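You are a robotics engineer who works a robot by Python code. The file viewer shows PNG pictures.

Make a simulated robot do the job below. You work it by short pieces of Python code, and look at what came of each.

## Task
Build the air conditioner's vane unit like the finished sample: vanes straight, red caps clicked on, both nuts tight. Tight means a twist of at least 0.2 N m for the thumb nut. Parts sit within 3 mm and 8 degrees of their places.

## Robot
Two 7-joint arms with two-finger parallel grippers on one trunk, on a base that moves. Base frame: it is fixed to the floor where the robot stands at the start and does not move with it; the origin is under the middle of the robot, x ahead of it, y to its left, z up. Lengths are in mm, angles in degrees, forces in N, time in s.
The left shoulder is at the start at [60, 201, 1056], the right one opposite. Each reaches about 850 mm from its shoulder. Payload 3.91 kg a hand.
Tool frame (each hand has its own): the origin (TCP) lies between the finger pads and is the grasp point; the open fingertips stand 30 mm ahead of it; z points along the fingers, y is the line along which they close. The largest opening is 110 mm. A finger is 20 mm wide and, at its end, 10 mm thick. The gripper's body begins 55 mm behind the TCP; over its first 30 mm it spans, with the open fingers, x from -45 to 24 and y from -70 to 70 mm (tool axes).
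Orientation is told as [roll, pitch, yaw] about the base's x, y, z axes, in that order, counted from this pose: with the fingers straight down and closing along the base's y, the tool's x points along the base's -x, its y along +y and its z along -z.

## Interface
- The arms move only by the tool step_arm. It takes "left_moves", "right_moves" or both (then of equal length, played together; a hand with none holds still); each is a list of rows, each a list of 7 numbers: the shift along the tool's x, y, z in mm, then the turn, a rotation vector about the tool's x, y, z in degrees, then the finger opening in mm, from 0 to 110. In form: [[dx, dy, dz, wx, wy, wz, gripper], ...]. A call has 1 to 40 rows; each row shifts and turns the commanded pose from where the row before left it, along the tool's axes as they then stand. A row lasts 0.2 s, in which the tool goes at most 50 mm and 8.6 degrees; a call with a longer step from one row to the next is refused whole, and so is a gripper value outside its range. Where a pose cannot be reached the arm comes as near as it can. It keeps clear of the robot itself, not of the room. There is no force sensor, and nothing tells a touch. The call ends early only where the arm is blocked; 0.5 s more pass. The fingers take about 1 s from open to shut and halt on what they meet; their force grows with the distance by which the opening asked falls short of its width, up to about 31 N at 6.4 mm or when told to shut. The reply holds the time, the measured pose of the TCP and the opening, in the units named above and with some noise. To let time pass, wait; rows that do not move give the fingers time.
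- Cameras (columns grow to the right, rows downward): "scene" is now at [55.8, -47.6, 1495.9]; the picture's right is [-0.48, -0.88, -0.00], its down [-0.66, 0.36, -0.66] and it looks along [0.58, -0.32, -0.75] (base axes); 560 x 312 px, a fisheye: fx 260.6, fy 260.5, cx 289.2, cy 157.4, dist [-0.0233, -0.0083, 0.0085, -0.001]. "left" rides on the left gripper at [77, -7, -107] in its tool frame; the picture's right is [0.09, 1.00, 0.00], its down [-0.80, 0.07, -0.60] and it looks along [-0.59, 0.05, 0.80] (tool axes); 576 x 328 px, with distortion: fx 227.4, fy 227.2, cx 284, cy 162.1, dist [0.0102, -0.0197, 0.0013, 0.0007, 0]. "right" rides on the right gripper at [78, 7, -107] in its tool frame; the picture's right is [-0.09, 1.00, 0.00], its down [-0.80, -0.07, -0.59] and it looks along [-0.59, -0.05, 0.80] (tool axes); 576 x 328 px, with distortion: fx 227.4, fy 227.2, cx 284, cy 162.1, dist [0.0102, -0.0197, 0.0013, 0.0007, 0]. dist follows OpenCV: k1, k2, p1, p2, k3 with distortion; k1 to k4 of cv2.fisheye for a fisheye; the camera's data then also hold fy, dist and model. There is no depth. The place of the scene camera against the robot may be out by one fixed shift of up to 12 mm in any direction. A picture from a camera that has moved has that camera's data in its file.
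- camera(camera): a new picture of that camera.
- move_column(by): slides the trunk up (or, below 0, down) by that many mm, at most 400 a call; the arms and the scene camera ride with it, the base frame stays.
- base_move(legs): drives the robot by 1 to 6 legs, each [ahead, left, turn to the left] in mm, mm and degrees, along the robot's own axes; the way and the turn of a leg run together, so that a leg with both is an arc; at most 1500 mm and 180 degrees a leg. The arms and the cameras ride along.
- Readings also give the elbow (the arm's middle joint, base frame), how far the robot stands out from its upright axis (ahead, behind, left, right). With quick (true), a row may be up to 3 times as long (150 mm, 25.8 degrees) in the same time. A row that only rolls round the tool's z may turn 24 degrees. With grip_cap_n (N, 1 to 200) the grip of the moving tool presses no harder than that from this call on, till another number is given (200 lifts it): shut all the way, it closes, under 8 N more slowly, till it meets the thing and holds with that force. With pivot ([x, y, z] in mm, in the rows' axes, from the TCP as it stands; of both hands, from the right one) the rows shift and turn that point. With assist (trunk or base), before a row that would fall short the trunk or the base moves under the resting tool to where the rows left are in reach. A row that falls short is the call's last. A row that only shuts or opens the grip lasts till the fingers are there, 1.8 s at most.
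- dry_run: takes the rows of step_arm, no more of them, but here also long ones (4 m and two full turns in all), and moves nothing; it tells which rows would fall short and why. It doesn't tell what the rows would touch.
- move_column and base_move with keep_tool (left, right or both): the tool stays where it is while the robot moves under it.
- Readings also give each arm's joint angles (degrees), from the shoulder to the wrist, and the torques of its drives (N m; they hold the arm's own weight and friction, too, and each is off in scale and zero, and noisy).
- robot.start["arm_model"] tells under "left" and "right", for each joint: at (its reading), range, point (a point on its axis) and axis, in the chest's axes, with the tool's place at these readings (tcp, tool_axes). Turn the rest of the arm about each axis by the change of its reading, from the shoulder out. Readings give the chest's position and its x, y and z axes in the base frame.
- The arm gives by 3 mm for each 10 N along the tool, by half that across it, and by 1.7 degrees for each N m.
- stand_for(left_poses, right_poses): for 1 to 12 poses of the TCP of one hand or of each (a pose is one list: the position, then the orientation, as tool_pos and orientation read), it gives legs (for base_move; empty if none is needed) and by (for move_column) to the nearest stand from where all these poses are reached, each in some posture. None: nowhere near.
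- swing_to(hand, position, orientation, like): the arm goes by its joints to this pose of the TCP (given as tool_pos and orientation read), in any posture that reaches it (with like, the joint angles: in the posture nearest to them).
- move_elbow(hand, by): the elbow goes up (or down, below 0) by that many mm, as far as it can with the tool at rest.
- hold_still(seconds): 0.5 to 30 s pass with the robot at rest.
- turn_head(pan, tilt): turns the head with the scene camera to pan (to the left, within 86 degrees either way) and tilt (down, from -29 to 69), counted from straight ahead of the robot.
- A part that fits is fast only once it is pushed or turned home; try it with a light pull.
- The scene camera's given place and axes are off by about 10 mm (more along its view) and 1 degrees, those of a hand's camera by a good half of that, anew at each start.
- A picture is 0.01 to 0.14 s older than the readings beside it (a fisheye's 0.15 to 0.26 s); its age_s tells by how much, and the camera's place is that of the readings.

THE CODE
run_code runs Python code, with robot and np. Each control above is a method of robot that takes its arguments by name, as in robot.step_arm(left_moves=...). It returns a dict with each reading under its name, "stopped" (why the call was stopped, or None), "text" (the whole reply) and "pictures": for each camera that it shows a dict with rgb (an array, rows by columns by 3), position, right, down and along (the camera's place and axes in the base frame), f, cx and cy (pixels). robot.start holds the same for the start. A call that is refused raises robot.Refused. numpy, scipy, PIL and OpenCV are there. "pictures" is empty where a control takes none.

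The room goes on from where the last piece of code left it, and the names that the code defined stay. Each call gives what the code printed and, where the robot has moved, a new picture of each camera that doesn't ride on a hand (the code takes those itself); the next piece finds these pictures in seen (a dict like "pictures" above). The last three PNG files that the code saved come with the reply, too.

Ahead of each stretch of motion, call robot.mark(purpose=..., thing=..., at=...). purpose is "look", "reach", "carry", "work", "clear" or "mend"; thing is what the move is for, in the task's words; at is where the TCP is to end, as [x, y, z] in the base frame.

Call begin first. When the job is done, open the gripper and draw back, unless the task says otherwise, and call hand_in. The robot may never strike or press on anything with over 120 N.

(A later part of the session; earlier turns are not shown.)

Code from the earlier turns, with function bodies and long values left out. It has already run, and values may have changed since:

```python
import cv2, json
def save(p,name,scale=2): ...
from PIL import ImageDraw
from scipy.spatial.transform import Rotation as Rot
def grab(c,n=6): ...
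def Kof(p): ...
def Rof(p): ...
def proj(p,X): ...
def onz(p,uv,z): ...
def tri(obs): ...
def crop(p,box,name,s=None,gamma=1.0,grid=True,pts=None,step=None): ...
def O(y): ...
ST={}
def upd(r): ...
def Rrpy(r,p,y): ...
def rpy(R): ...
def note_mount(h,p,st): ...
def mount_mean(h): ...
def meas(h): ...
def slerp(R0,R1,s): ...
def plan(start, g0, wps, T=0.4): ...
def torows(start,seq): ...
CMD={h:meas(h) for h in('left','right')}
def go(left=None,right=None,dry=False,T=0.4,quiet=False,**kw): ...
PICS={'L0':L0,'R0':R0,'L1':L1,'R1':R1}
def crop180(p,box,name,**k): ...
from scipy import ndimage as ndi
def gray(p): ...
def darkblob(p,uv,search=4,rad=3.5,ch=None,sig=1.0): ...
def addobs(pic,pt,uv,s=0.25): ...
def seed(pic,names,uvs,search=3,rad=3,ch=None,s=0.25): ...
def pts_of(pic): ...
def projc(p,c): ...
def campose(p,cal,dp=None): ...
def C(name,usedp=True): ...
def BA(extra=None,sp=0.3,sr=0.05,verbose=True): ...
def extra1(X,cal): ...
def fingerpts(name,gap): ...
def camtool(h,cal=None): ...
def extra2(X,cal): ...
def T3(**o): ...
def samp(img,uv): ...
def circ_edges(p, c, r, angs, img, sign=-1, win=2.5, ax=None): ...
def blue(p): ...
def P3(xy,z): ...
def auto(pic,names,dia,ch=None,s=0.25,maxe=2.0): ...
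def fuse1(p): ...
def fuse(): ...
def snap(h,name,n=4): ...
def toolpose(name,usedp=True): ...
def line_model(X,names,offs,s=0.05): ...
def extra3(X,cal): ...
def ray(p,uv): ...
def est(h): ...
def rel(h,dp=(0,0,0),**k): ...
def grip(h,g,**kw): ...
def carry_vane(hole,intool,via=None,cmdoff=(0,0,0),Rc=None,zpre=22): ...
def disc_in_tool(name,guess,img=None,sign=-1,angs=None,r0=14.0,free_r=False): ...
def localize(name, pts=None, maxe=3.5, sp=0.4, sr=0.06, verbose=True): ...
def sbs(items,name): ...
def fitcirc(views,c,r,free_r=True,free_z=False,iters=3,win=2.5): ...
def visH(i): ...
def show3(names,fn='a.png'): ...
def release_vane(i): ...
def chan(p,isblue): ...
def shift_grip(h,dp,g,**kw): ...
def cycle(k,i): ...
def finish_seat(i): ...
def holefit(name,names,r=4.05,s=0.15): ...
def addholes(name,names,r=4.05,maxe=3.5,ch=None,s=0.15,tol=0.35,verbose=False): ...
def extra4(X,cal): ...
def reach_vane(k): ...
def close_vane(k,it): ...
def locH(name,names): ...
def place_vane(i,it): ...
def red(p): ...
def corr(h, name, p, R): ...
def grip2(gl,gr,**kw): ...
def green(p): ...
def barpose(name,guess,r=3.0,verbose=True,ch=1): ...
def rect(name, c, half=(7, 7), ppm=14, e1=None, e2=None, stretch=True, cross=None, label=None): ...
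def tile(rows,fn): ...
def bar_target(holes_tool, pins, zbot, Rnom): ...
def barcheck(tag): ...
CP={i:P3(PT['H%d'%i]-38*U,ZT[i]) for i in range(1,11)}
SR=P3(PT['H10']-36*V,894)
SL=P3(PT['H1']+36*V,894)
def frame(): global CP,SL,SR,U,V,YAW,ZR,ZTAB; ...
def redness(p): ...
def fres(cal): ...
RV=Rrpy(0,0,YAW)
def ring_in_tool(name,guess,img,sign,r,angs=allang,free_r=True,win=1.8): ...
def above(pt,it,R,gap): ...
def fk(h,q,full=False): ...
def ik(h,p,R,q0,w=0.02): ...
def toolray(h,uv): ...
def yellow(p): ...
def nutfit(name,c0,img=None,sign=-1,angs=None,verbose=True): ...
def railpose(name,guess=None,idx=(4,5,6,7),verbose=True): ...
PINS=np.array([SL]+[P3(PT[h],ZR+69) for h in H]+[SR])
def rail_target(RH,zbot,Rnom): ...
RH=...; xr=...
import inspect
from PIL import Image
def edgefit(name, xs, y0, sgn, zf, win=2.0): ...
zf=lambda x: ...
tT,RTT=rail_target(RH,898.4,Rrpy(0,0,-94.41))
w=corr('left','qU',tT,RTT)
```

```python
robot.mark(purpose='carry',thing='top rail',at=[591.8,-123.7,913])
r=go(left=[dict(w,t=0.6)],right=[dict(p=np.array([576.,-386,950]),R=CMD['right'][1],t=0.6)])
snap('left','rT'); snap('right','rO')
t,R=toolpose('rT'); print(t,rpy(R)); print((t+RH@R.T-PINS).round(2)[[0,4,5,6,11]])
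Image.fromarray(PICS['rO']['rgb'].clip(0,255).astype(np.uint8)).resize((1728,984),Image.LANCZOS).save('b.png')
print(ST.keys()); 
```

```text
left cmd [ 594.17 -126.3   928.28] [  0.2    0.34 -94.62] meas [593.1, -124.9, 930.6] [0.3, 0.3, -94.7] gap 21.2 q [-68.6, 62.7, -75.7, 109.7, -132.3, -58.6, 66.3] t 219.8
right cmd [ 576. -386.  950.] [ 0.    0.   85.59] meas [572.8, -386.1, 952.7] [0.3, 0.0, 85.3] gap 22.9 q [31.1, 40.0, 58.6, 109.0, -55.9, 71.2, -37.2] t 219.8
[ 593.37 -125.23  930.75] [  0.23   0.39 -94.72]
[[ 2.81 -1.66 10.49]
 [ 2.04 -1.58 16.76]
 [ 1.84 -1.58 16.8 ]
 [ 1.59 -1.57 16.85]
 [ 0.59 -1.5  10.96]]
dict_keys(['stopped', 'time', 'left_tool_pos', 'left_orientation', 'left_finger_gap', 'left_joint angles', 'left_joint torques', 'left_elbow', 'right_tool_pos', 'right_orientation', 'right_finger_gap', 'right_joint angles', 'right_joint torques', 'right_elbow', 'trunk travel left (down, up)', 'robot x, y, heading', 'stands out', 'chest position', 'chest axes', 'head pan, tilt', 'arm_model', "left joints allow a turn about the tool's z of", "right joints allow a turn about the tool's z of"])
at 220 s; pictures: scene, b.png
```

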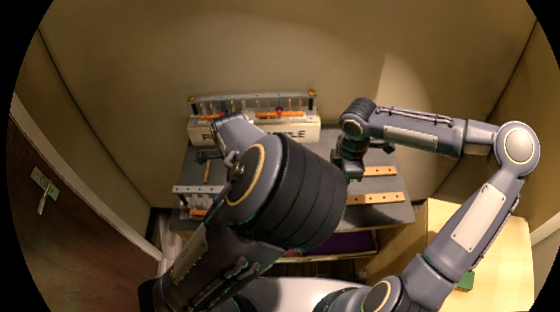

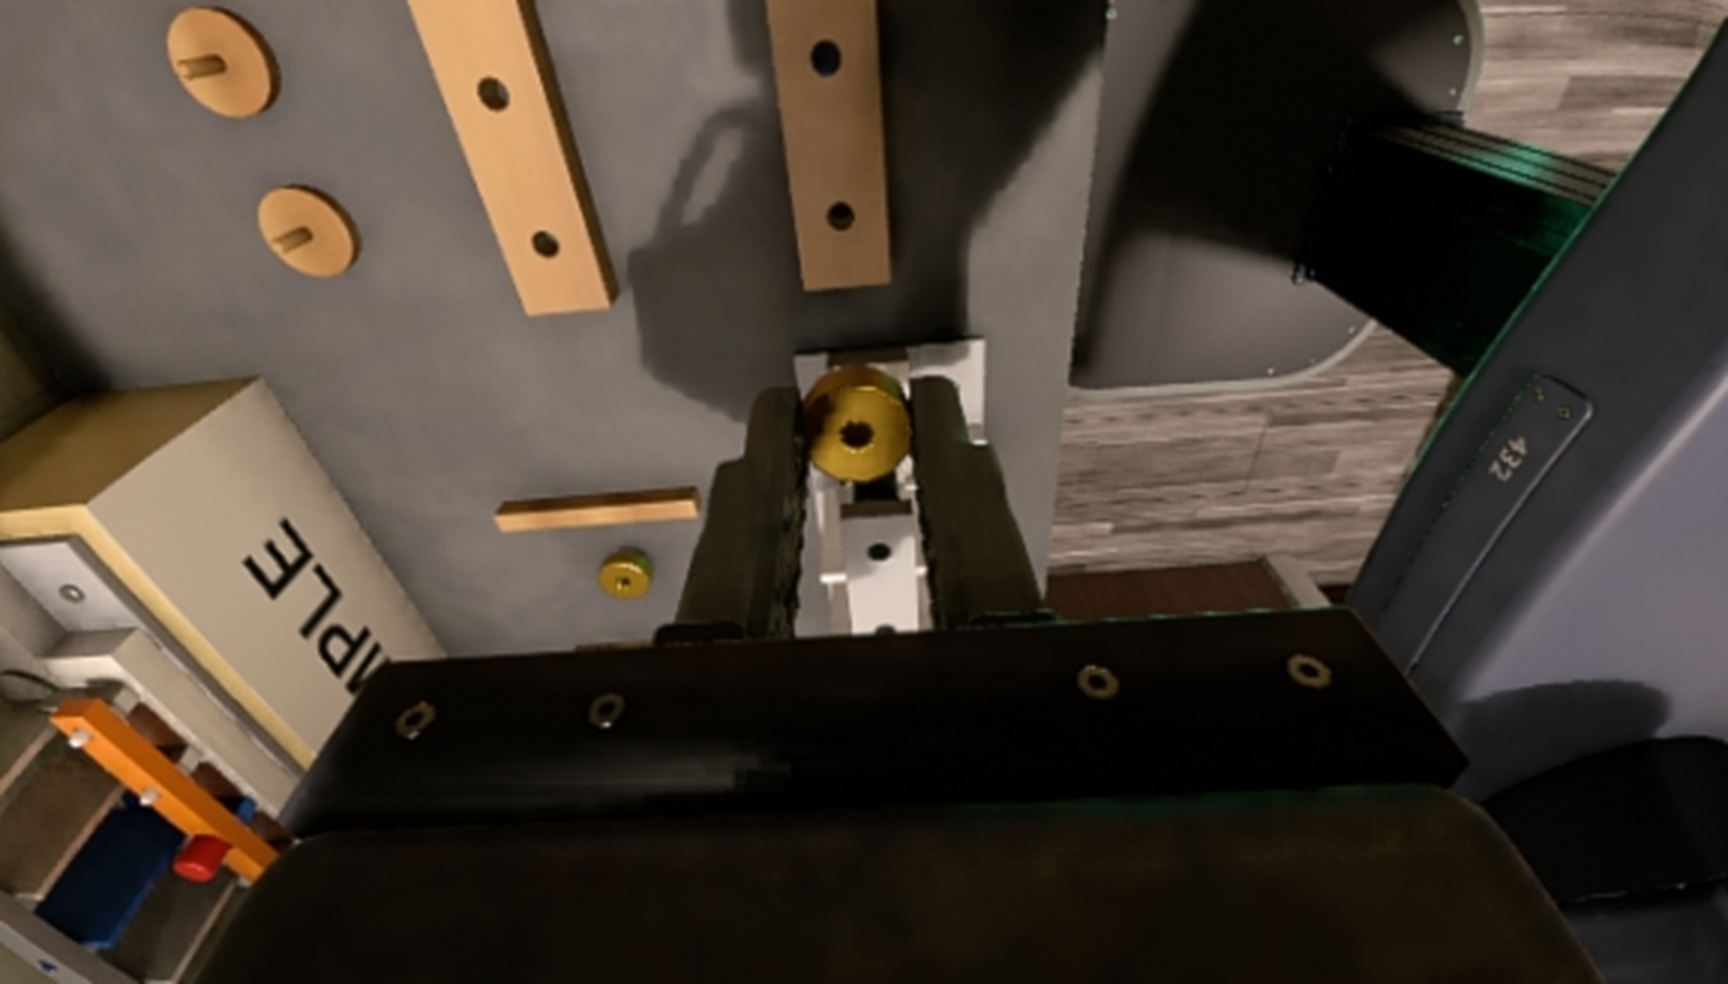

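```python
addholes('rO',['RF1','RF2','RK1','RK2'],r=4.5,verbose=True); localize('rO')
p=C('rO'); t,R=toolpose('rT'); HW=t+RH@R.T
print(HW[11])
a=rect('rO',HW[11],half=(16,16),ppm=14,cross=[HW[11],P3(SR[0],SR[1],HW[11][2])] if False else None)
print(type(a))
crop(PICS['rO'],(265,140,325,215),'a.png',s=14,gamma=0.6,pts=[proj(p,HW[11]).ravel(),proj(p,np.r_[SR[:2],HW[11][2]]).ravel(),proj(p,SR).ravel(),proj(p,np.r_[SR[:2],860]).ravel(),proj(p,np.r_[SR[:2],879.8]).ravel()])
pl_=C('rT')
crop(PICS['rT'],(225,15,325,145),'b.png',s=8,gamma=0.7,pts=[proj(pl_,q).ravel() for q in [HW[4],HW[5],PINS[4],PINS[5],CP[4],CP[5],CP[6]]])
```

```text
rO RF1 4.68 0.05 24
rO RF2 4.63 0.04 24
rO RK1 4.5 0.05 24
rO RK2 4.68 0.05 24
rO n 4 dp [ 0.01 -0.06  0.03  1.    0.09 -0.1 ] rms 0.07
[ 576.58 -328.69  905.83]
<class 'PIL.Image.Image'>
at 220 s; pictures: a.png, b.png
```

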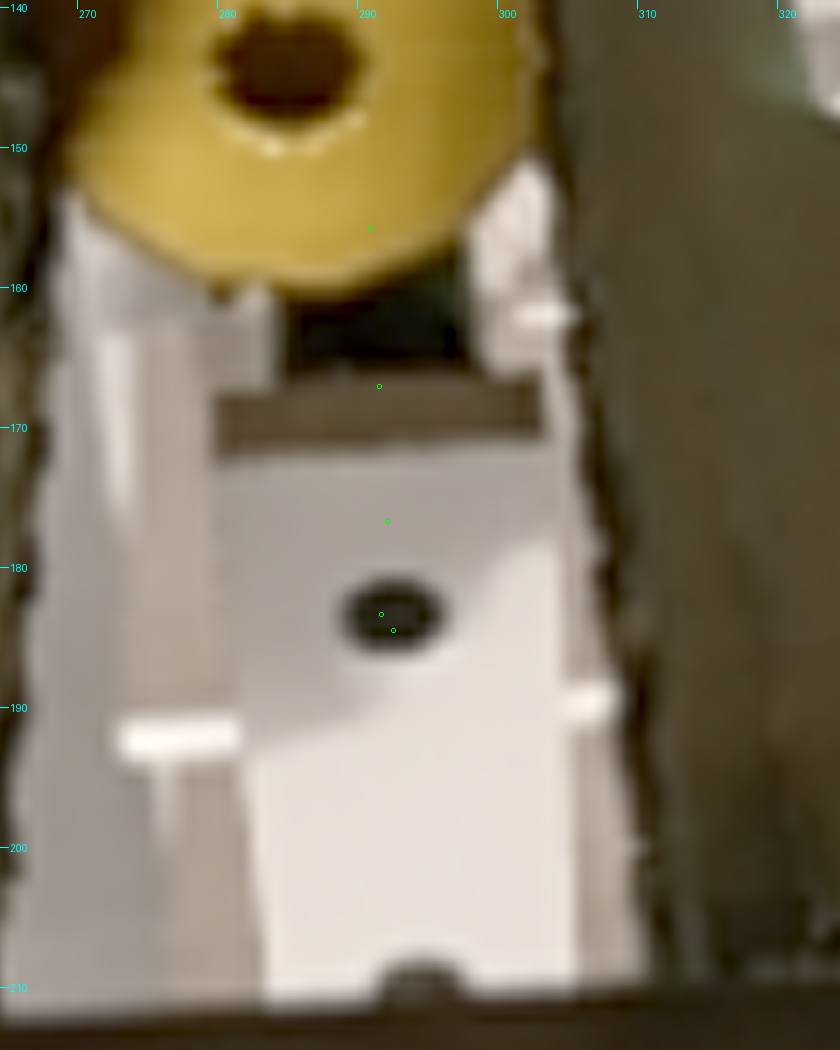

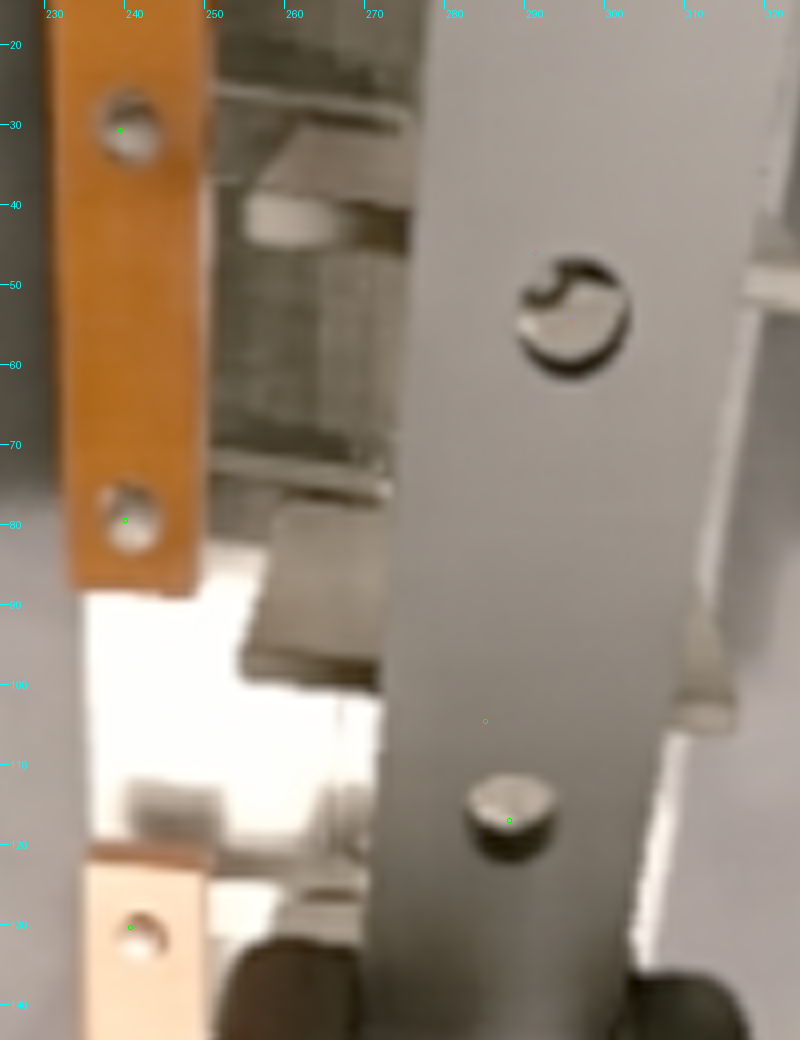

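```python
print([proj(pl_,q).ravel().round(1) for q in [HW[4],PINS[4],CP[4],CP[5],CP[6]]])
print(onz(pl_,(292.5,48.8),PINS[4][2])-PINS[4], onz(p,(292.5,183.4),HW[11][2])-HW[11])
print(ST['left_joint torques'])
Rc=RV([0,0,0.28])@CMD['left'][1] if False else Rot.from_euler('z',0.28,degrees=True).as_matrix()@CMD['left'][1]
r=go(left=[dict(p=CMD['left'][0]+np.array([-1.1,1.35,-1.2]),R=Rc,t=0.4)])
snap('left','sT'); snap('right','sO')
t,R=toolpose('sT'); print(t,rpy(R)); HW=t+RH@R.T; print((HW-PINS).round(2)[[0,4,5,6,11]])
print(ST['left_joint torques'])
addholes('sO',['RF1','RF2','RK1','RK2'],r=4.5); localize('sO'); p=C('sO'); pl_=C('sT')
print([proj(pl_,q).ravel().round(1) for q in [HW[4],PINS[4],CP[4],CP[5],CP[6]]])
print(proj(p,HW[11]),proj(p,np.r_[SR[:2],HW[11][2]]))
crop(PICS['sO'],(265,160,325,215),'a.png',s=14,gamma=0.8,pts=[proj(p,HW[11]).ravel(),proj(p,np.r_[SR[:2],HW[11][2]]).ravel()])
crop(PICS['sT'],(225,15,325,145),'b.png',s=8,gamma=0.9,pts=[proj(pl_,q).ravel() for q in [HW[4],HW[5],PINS[4],PINS[5],CP[4],CP[5],CP[6]]])
```

```text
[array([295.9,  54.5]), array([291.4,  46.2]), array([239.5,  30.8]), array([240.1,  79.6]), array([240.8, 130.4])]
[ 0.72 -1.4   0.  ] [-0.7   0.11  0.  ]
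[-3.78, -10.77, -3.67, -3.93, -0.02, 0.17, -0.07]
left cmd [ 593.07 -124.95  927.08] [  0.2    0.34 -94.34] meas [590.4, -121.6, 929.6] [0.2, 0.4, -94.6] gap 21.2 q [-68.5, 62.7, -75.6, 110.0, -132.2, -58.2, 66.0] t 220.7
[ 591.35 -122.09  929.37] [  0.2    0.46 -94.64]
[[ 0.49  1.53  9.37]
 [-0.08  1.59 15.46]
 [-0.23  1.59 15.45]
 [-0.41  1.6  15.45]
 [-1.15  1.64  9.33]]
[-3.22, -10.05, -3.27, -3.9, -0.01, 0.22, -0.07]
sO n 4 dp [ 0.01 -0.05  0.02  0.99  0.12 -0.22] rms 0.07
[array([295.9,  54.5]), array([294.8,  52.6]), array([242.5,  35.9]), array([242.7,  83.9]), array([243. , 134.1])]
[294.05 184.5 ] [292.57 183.35]
at 221 s; pictures: scene, a.png, b.png
```

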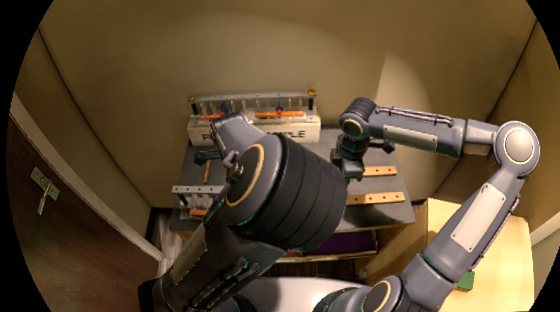

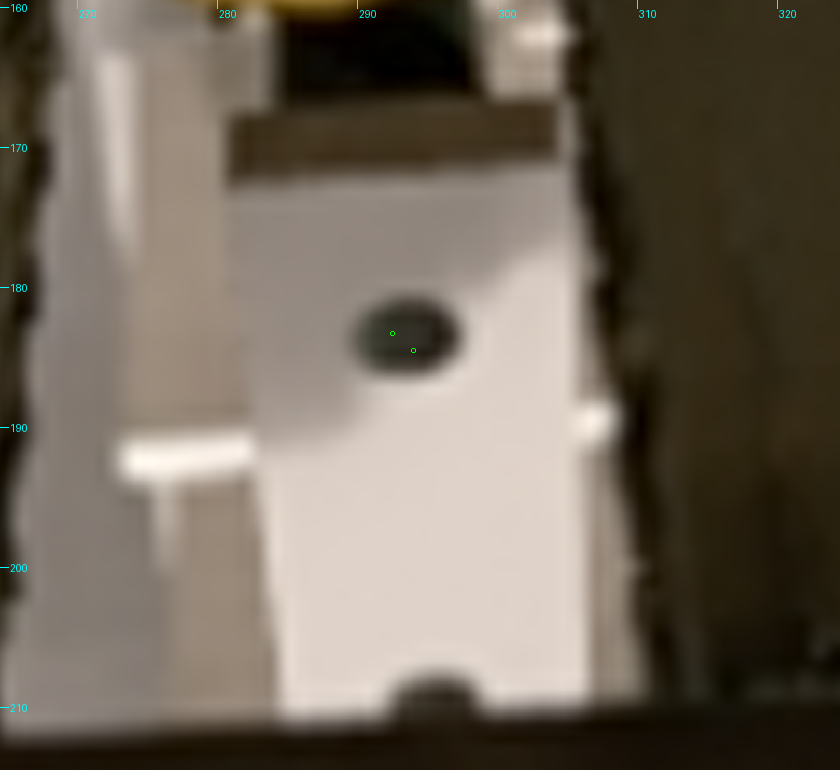

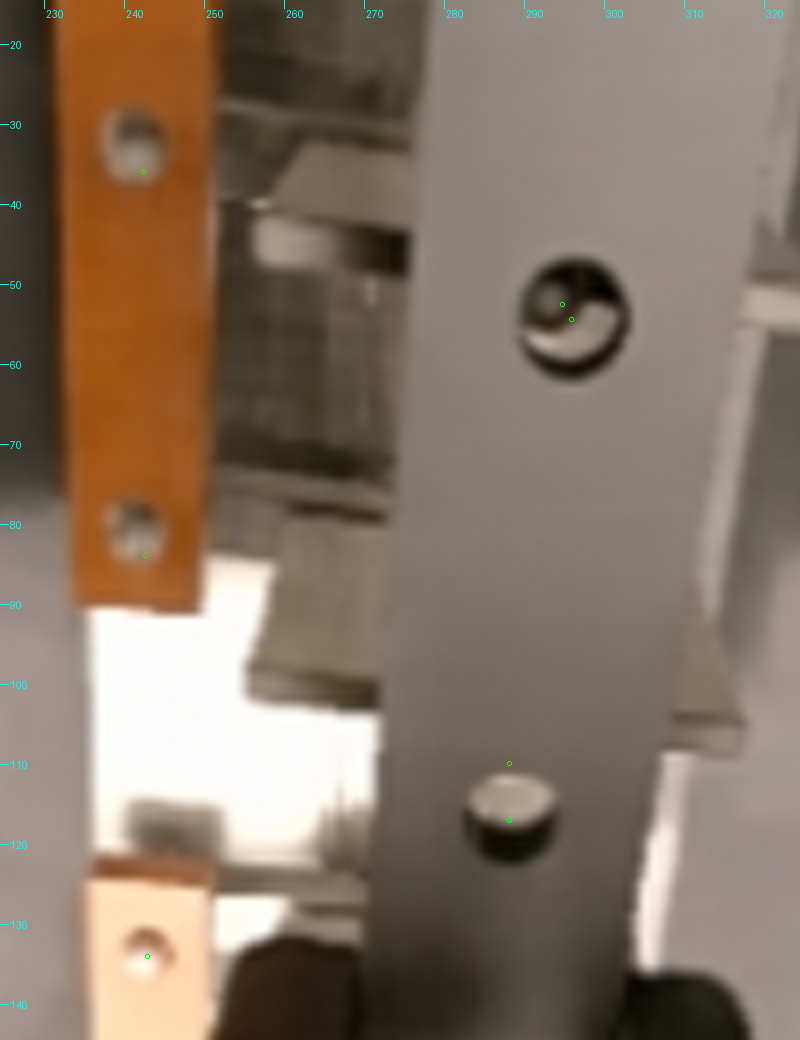

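```python
Rc=Rot.from_euler('z',0.25,degrees=True).as_matrix()@CMD['left'][1]
p0=CMD['left'][0].copy()
r=go(left=[dict(p=p0+np.array([0,-0.25,-0.6]),R=Rc,t=0.4),dict(p=p0+np.array([0,-0.3,-5.5]),R=Rc,t=0.6)])
def chk(a,b):
    global HW
    snap('left',a); snap('right',b)
    t,R=toolpose(a); print(t,rpy(R)); HW=t+RH@R.T; print((HW-PINS).round(2)[[0,4,5,6,11]])
    print(ST['left_joint torques'])
    addholes(b,['RF1','RF2','RK1','RK2'],r=4.5); localize(b); p=C(b); pl_=C(a)
    print([proj(pl_,q).ravel().round(1) for q in [HW[4],PINS[4],CP[4],CP[5],CP[6]]])
    print(proj(p,HW[11]),proj(p,np.r_[SR[:2],HW[11][2]]))
    crop(PICS[b],(265,160,325,215),'a.png',s=14,gamma=0.8,pts=[proj(p,HW[11]).ravel(),proj(p,np.r_[SR[:2],HW[11][2]]).ravel()])
    crop(PICS[a],(225,15,325,145),'b.png',s=8,gamma=0.9,pts=[proj(pl_,q).ravel() for q in [HW[4],HW[5],PINS[4],PINS[5],CP[4],CP[5],CP[6]]])
chk('tT','tO')
```

```text
left cmd [ 593.07 -125.25  921.58] [  0.2    0.34 -94.09] meas [590.3, -122.9, 923.6] [0.1, 0.5, -94.2] gap 21.2 q [-68.1, 63.2, -75.1, 110.2, -131.6, -57.7, 66.1] t 222.4
[ 590.8  -123.03  924.45] [  0.1    0.48 -94.19]
[[-1.72  0.73  4.53]
 [-1.15  0.71 10.56]
 [-1.01  0.68 10.54]
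 [-0.81  0.66 10.52]
 [-0.12  0.59  4.33]]
[-3.04, -10.08, -3.49, -3.51, -0.17, 0.29, -0.05]
tO n 4 dp [ 0.   -0.06  0.03  0.95  0.08 -0.16] rms 0.07
[array([295.9,  54.5]), array([297.1,  52.5]), array([243.,  35.]), array([242.8,  84.2]), array([242.6, 135.4])]
[292.52 180.28] [292.3  179.82]
at 222 s; pictures: scene, a.png, b.png
```

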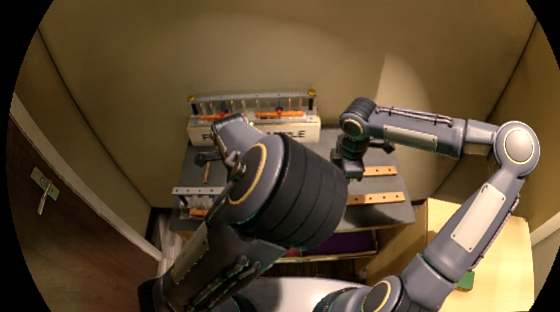

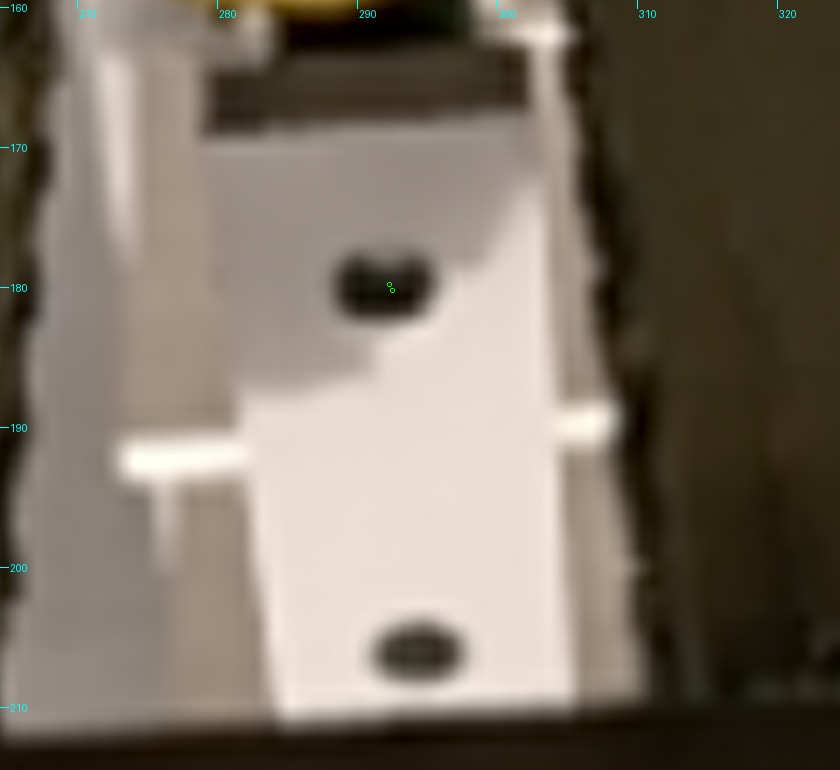

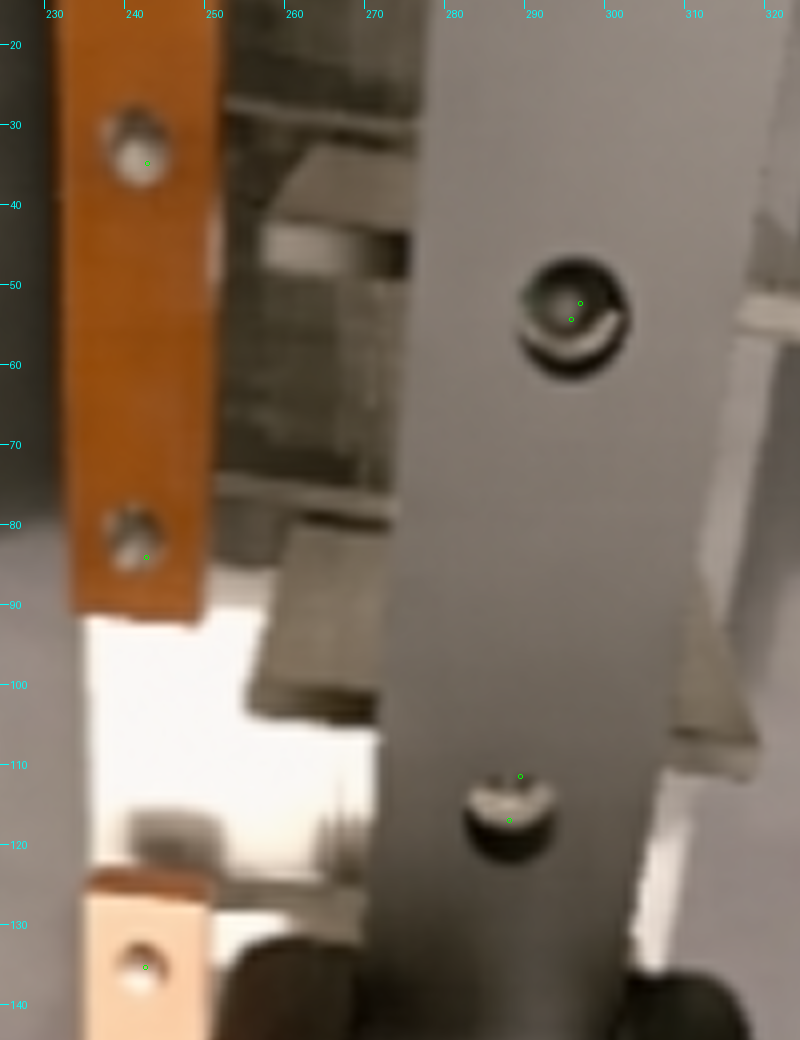

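```python
r=go(left=[dict(p=CMD['left'][0]+np.array([0.15,-0.2,-6.0]),R=CMD['left'][1],t=0.6)])
chk('uT','uO')
```

```text
left cmd [ 593.22 -125.45  915.58] [  0.2    0.34 -94.09] meas [590.7, -123.6, 919.7] [0.2, 0.4, -94.2] gap 21.2 q [-67.7, 63.4, -74.5, 110.5, -131.0, -57.0, 65.7] t 223.5
[ 591.34 -123.    919.91] [  0.23   0.43 -94.23]
[[-0.97  0.73 -0.19]
 [-0.51  0.71  5.97]
 [-0.4   0.69  5.98]
 [-0.24  0.67  6.  ]
 [ 0.31  0.62 -0.03]]
[-2.8, -9.58, -2.86, -3.21, -0.17, 0.25, -0.02]
uO n 4 dp [ 0.   -0.06  0.03  1.    0.09 -0.17] rms 0.08
[array([295.9,  54.5]), array([296.3,  53.9]), array([240.9,  35.6]), array([241. ,  85.9]), array([241.1, 137.7])]
[291.8  177.29] [292.03 176.77]
at 224 s; pictures: scene, a.png, b.png
```

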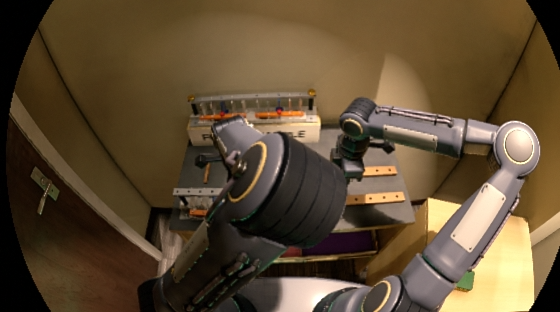

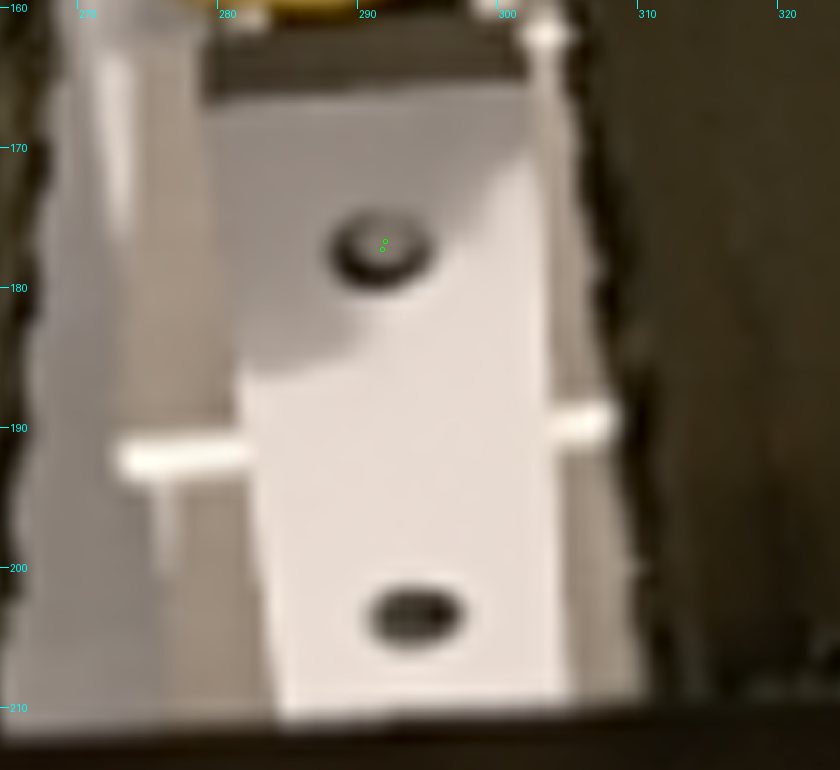

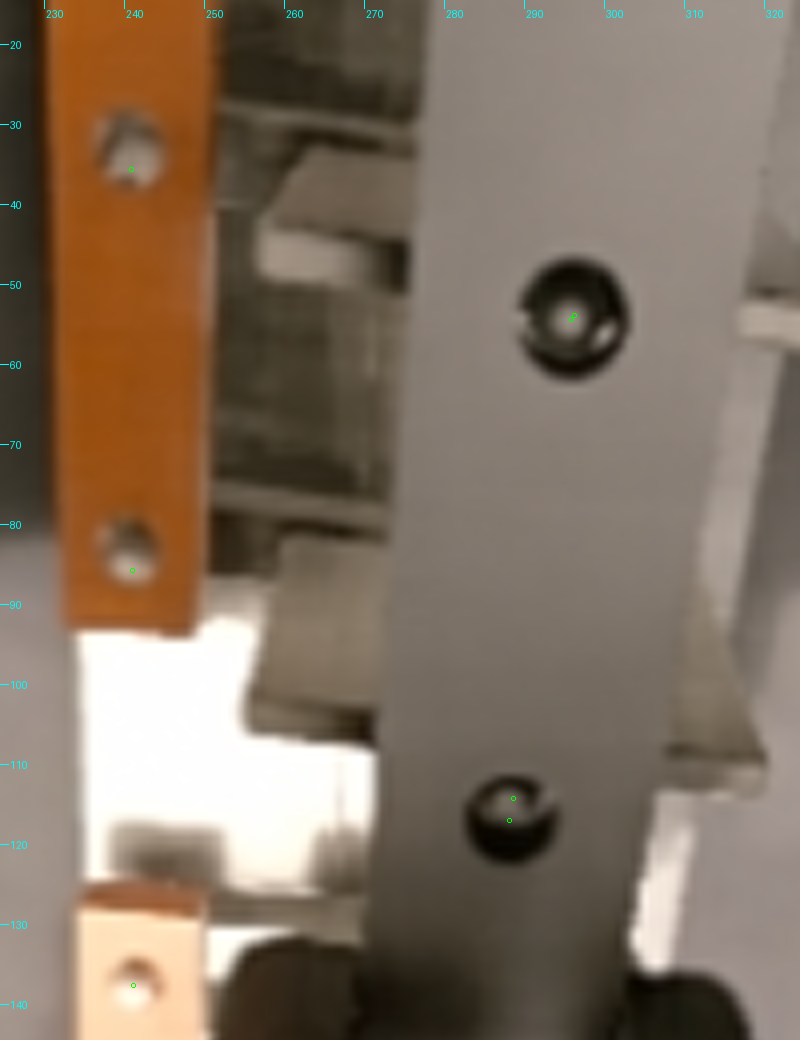

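```python
r=go(left=[dict(p=CMD['left'][0]+np.array([0,-0.2,-4.0]),R=CMD['left'][1],t=0.4)])
chk('vT','vO')
```

```text
left cmd [ 593.22 -125.65  911.58] [  0.2    0.34 -94.09] meas [590.7, -123.7, 919.6] [0.3, 0.4, -94.1] gap 21.2 q [-67.6, 63.5, -74.4, 110.3, -131.0, -57.0, 65.7] t 224.6
[ 591.38 -123.09  919.86] [  0.3    0.44 -94.18]
[[-1.08  0.66 -0.22]
 [-0.48  0.63  5.92]
 [-0.34  0.6   5.93]
 [-0.14  0.58  5.94]
 [ 0.57  0.51 -0.11]]
[-1.17, -7.63, -0.96, -2.05, 0.07, 0.41, -0.1]
vO n 4 dp [ 0.01 -0.06  0.03  0.97  0.12 -0.09] rms 0.06
[array([295.9,  54.5]), array([296.3,  53.8]), array([240.8,  35.5]), array([240.8,  85.7]), array([240.9, 137.7])]
[291.29 177.18] [291.8 176.7]
at 225 s; pictures: scene, a.png, b.png
```

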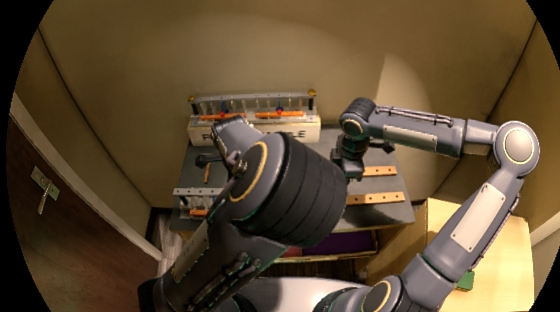

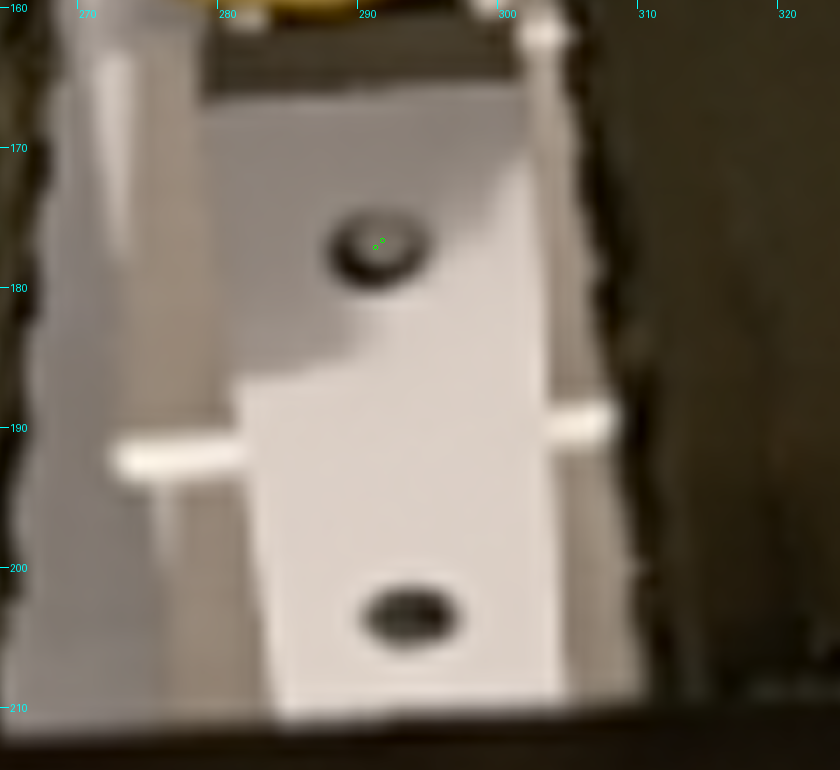

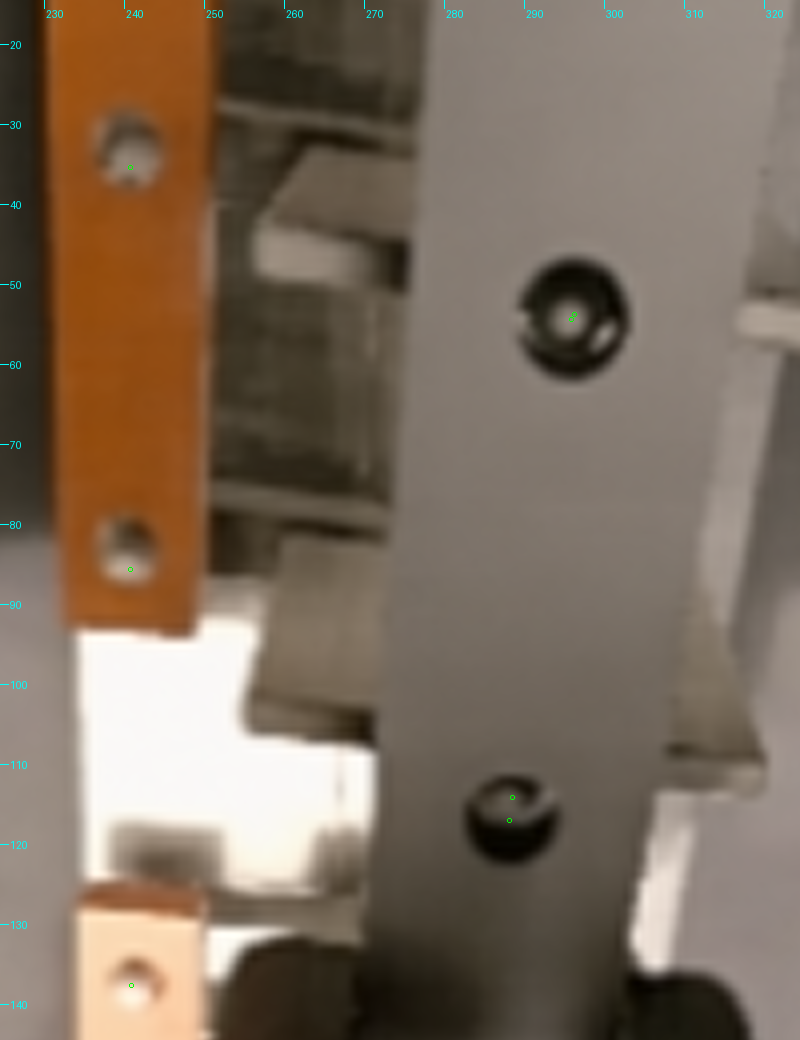

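```python
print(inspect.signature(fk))
def jac(h,q):
    p0,R0=fk(h,np.array(q,float))[:2]; J=np.zeros((6,7))
    for i in range(7):
        q1=np.array(q,float); q1[i]+=0.01
        p1,R1=fk(h,q1)[:2]
        J[:3,i]=(p1-p0)/1000/np.radians(0.01); J[3:,i]=Rot.from_matrix(R1@R0.T).as_rotvec()/np.radians(0.01)
    return J
J=jac('left',ST['left_joint angles'])
dt=np.array([-1.17,-7.63,-0.96,-2.05,0.07,0.41,-0.1])-np.array([-3.04,-10.08,-3.49,-3.51,-0.17,0.29,-0.05])
Wt=np.diag(1/np.array([.3,.3,.3,.3,.08,.08,.08]))
F=np.linalg.lstsq(Wt@J.T,-Wt@dt,rcond=None)[0]; print('wrench on tool',F, J.T@F+dt)
# find best side views of stud R, stud L and pins
def views(X,minang=35):
    out=[]
    for n,pp in PICS.items():
        try: c=C(n)
        except Exception as e: continue
        d=X-np.array(c['position']); dist=np.linalg.norm(d)
        if d@np.array(c['along'])<0.3*dist: continue
        uv=proj(c,X).ravel()
        if 10<uv[0]<566 and 10<uv[1]<205 and pp.get('cam')!='scene':
            ang=np.degrees(np.arccos(-d[2]/dist))
            if ang>minang: out.append((round(dist),n,round(ang),uv.round(),pp.get('time')))
    return sorted(out,key=lambda a:a[0])
for X in [SR,SL,PINS[5],PINS[6]]:
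    print(X); 
    for v in views(X)[:14]: print('  ',v)
```

```text
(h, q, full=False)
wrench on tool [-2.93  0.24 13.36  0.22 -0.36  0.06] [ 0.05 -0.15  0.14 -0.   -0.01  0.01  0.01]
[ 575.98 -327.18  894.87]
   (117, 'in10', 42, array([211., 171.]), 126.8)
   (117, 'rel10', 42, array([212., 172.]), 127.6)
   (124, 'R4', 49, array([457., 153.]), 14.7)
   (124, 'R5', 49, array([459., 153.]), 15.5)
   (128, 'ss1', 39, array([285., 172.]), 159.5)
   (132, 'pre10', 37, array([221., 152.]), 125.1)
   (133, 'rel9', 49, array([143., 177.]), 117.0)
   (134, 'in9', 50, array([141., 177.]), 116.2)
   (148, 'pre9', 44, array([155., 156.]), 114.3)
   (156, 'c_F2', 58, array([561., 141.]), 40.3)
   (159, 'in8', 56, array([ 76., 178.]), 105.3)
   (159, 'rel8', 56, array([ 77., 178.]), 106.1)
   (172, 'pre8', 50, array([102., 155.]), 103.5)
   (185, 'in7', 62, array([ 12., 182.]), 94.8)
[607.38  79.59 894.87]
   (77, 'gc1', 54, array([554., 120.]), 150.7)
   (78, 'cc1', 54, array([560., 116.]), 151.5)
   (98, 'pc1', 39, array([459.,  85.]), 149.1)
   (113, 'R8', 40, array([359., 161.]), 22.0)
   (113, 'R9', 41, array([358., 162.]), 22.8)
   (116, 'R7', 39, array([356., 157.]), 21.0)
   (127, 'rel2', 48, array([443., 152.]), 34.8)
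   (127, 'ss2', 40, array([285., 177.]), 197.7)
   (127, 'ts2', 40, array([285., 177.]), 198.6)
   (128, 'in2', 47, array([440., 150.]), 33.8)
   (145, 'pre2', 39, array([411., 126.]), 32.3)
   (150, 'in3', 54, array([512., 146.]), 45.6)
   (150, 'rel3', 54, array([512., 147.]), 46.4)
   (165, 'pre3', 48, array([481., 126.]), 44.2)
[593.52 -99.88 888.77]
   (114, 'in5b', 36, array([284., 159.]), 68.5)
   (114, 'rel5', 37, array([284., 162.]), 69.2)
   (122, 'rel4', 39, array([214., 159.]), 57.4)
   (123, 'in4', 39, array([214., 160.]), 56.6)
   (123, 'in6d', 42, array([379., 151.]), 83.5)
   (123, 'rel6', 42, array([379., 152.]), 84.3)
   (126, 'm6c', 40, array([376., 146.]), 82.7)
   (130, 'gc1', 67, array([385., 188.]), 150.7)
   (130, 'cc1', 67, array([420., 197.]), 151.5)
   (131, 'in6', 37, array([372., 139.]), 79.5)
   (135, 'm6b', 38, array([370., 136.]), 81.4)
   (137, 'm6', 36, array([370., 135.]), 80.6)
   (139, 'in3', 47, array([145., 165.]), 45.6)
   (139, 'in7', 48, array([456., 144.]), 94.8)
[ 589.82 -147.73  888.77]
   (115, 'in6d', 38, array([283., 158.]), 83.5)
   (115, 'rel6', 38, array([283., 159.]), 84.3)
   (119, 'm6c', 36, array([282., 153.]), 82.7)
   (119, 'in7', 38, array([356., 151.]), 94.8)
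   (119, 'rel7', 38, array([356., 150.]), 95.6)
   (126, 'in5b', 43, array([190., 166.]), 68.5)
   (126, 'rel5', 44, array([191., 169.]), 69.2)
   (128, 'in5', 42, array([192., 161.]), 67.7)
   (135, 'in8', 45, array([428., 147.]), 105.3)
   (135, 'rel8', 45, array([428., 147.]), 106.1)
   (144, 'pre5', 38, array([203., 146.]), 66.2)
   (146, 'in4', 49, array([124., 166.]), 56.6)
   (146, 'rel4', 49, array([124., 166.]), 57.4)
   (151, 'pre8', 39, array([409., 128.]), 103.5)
at 225 s; pictures: none, as the robot has not moved
```

```python
def sideview(name,X,half=(10,14),ppm=14,dz=-6):
    c=C(name); d=X-np.array(c['position']); d[2]=0; d/=np.linalg.norm(d)
    e1=np.cross(d,[0,0,1.]); 
    xs=np.arange(-half[0],half[0],1/ppm); zs=np.arange(half[1],-half[1],-1/ppm)+dz
    G_=X+xs[None,:,None]*e1+zs[:,None,None]*np.array([0,0,1.])
    uv=proj(c,G_.reshape(-1,3)).reshape(len(zs),len(xs),2).astype(np.float32)
    im=cv2.remap(PICS[name]['rgb'].astype(np.float32),uv[...,0],uv[...,1],cv2.INTER_CUBIC)
    lo,hi=np.percentile(im,[1,99]); im=((im-lo)/(hi-lo)).clip(0,1)**0.8*255
    I=Image.fromarray(im.astype(np.uint8)); D=ImageDraw.Draw(I); D.text((2,2),name,fill=(0,255,0))
    for z in range(-20,5,2):
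        y=(half[1]+dz-z)*ppm; D.line([(0,y),(8,y)],fill=(0,255,255)); D.text((10,y-5),str(z),fill=(0,255,255))
    return I
tile([[sideview(n,SL) for n in ['gc1','cc1','pc1','R8','in2','ts2']],[sideview(n,SR) for n in ['in10','R4','rel9','c_F2','ss1','in8']],[sideview(n,PINS[i]) for n,i in [('gc1',5),('gc1',4),('cc1',3),('cc1',2),('gc1',1),('rel7',6)]]],'a.png')
```

```text
at 225 s; pictures: a.png
```

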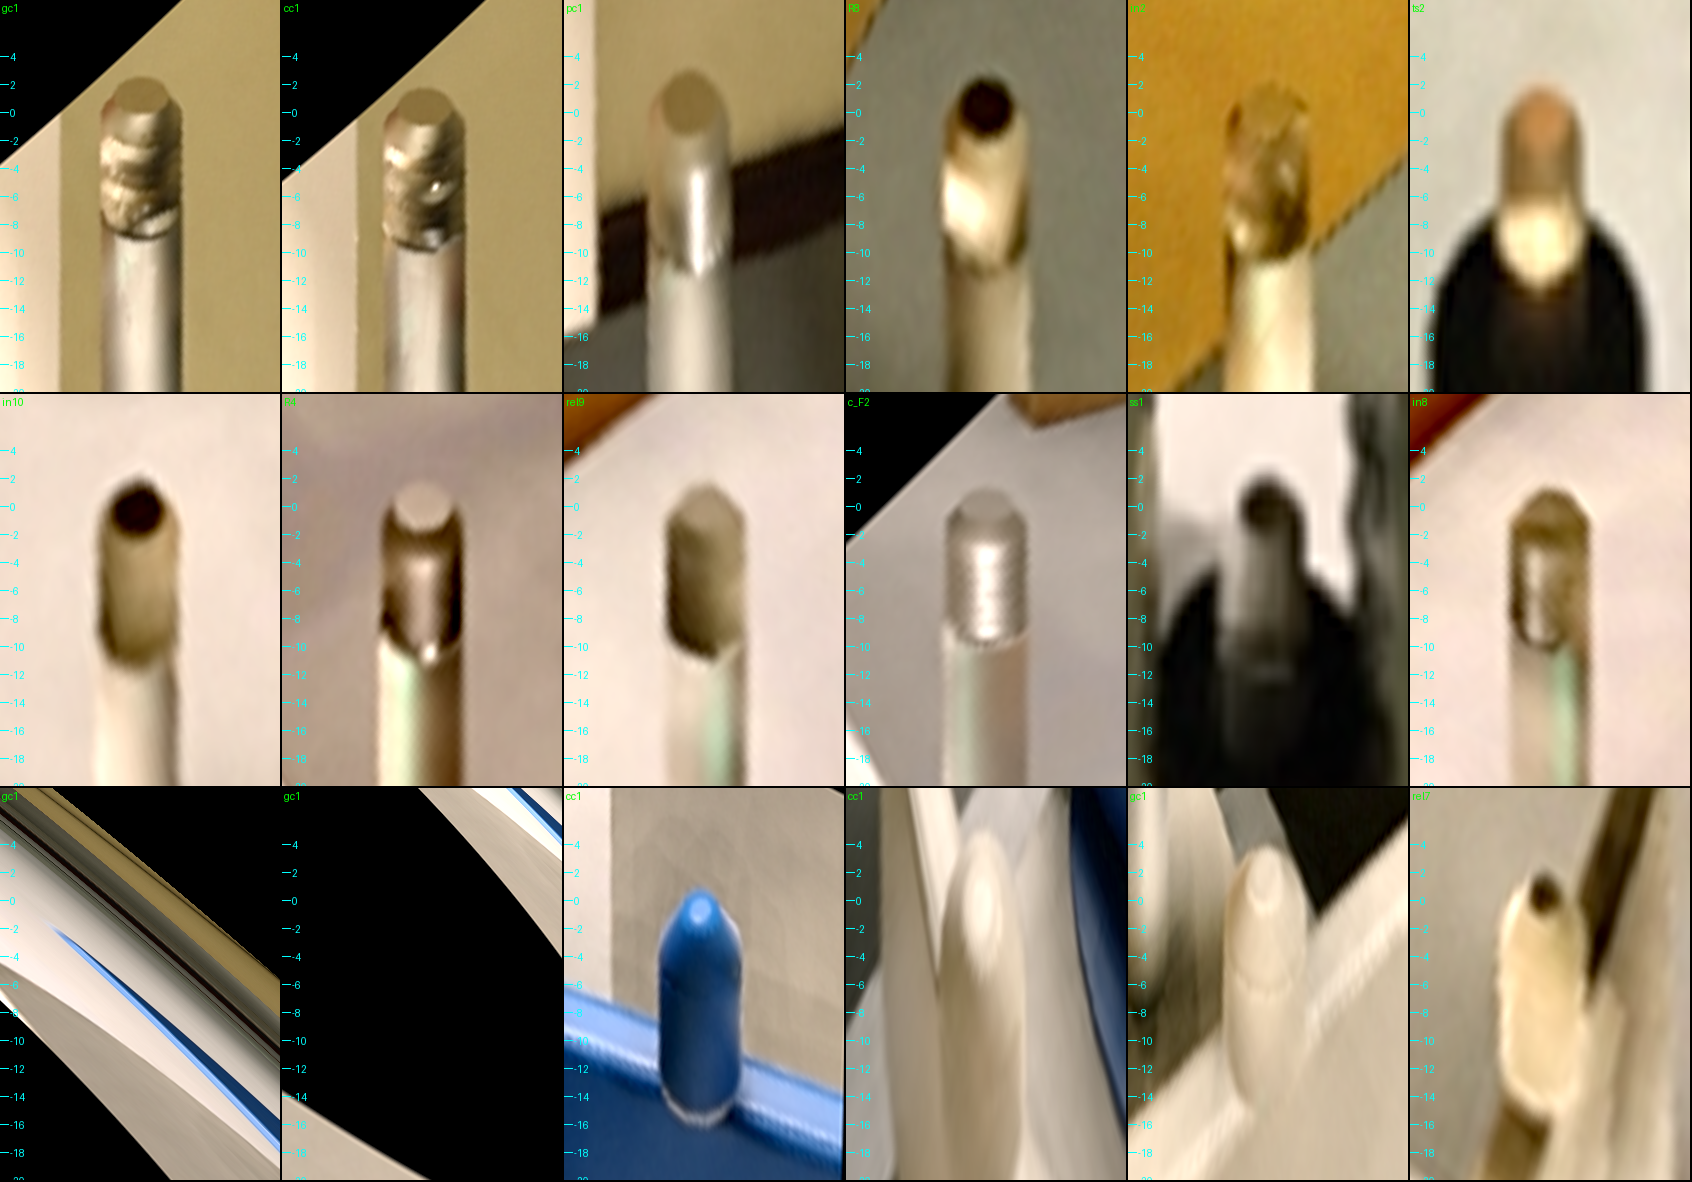

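```python
p0=CMD['left'][0].copy(); Rc=CMD['left'][1]
r=go(left=[dict(p=p0+np.array([0,-0.2,5.2]),R=Rc,t=0.4),dict(p=p0+np.array([-0.1,-0.7,5.2]),R=Rc,t=0.4),dict(p=p0+np.array([-0.1,-0.7,1.5]),R=Rc,t=0.4)])
chk('wT','wO')
```

```text
left cmd [ 593.12 -126.35  913.08] [  0.2    0.34 -94.09] meas [589.7, -125.5, 915.9] [0.1, 1.0, -94.4] gap 21.2 q [-67.9, 64.2, -74.2, 110.5, -130.9, -56.6, 66.0] t 226.6
[ 590.62 -124.9   916.02] [  0.16   1.02 -94.34]
[[-1.32 -0.95 -1.97]
 [-1.12 -0.94  2.7 ]
 [-1.08 -0.95  2.34]
 [-1.01 -0.96  1.86]
 [-0.79 -0.99 -6.02]]
[-2.73, -11.02, -3.12, -3.12, 0.11, 0.12, -0.01]
wO n 4 dp [ 0.01 -0.06  0.02  1.02  0.14 -0.19] rms 0.07
[array([295.9,  54.5]), array([297.9,  51.8]), array([241. ,  34.5]), array([241.1,  85.9]), array([241.2, 138.9])]
[292.58 171.84] [291.92 172.72]
at 227 s; pictures: scene, a.png, b.png
```

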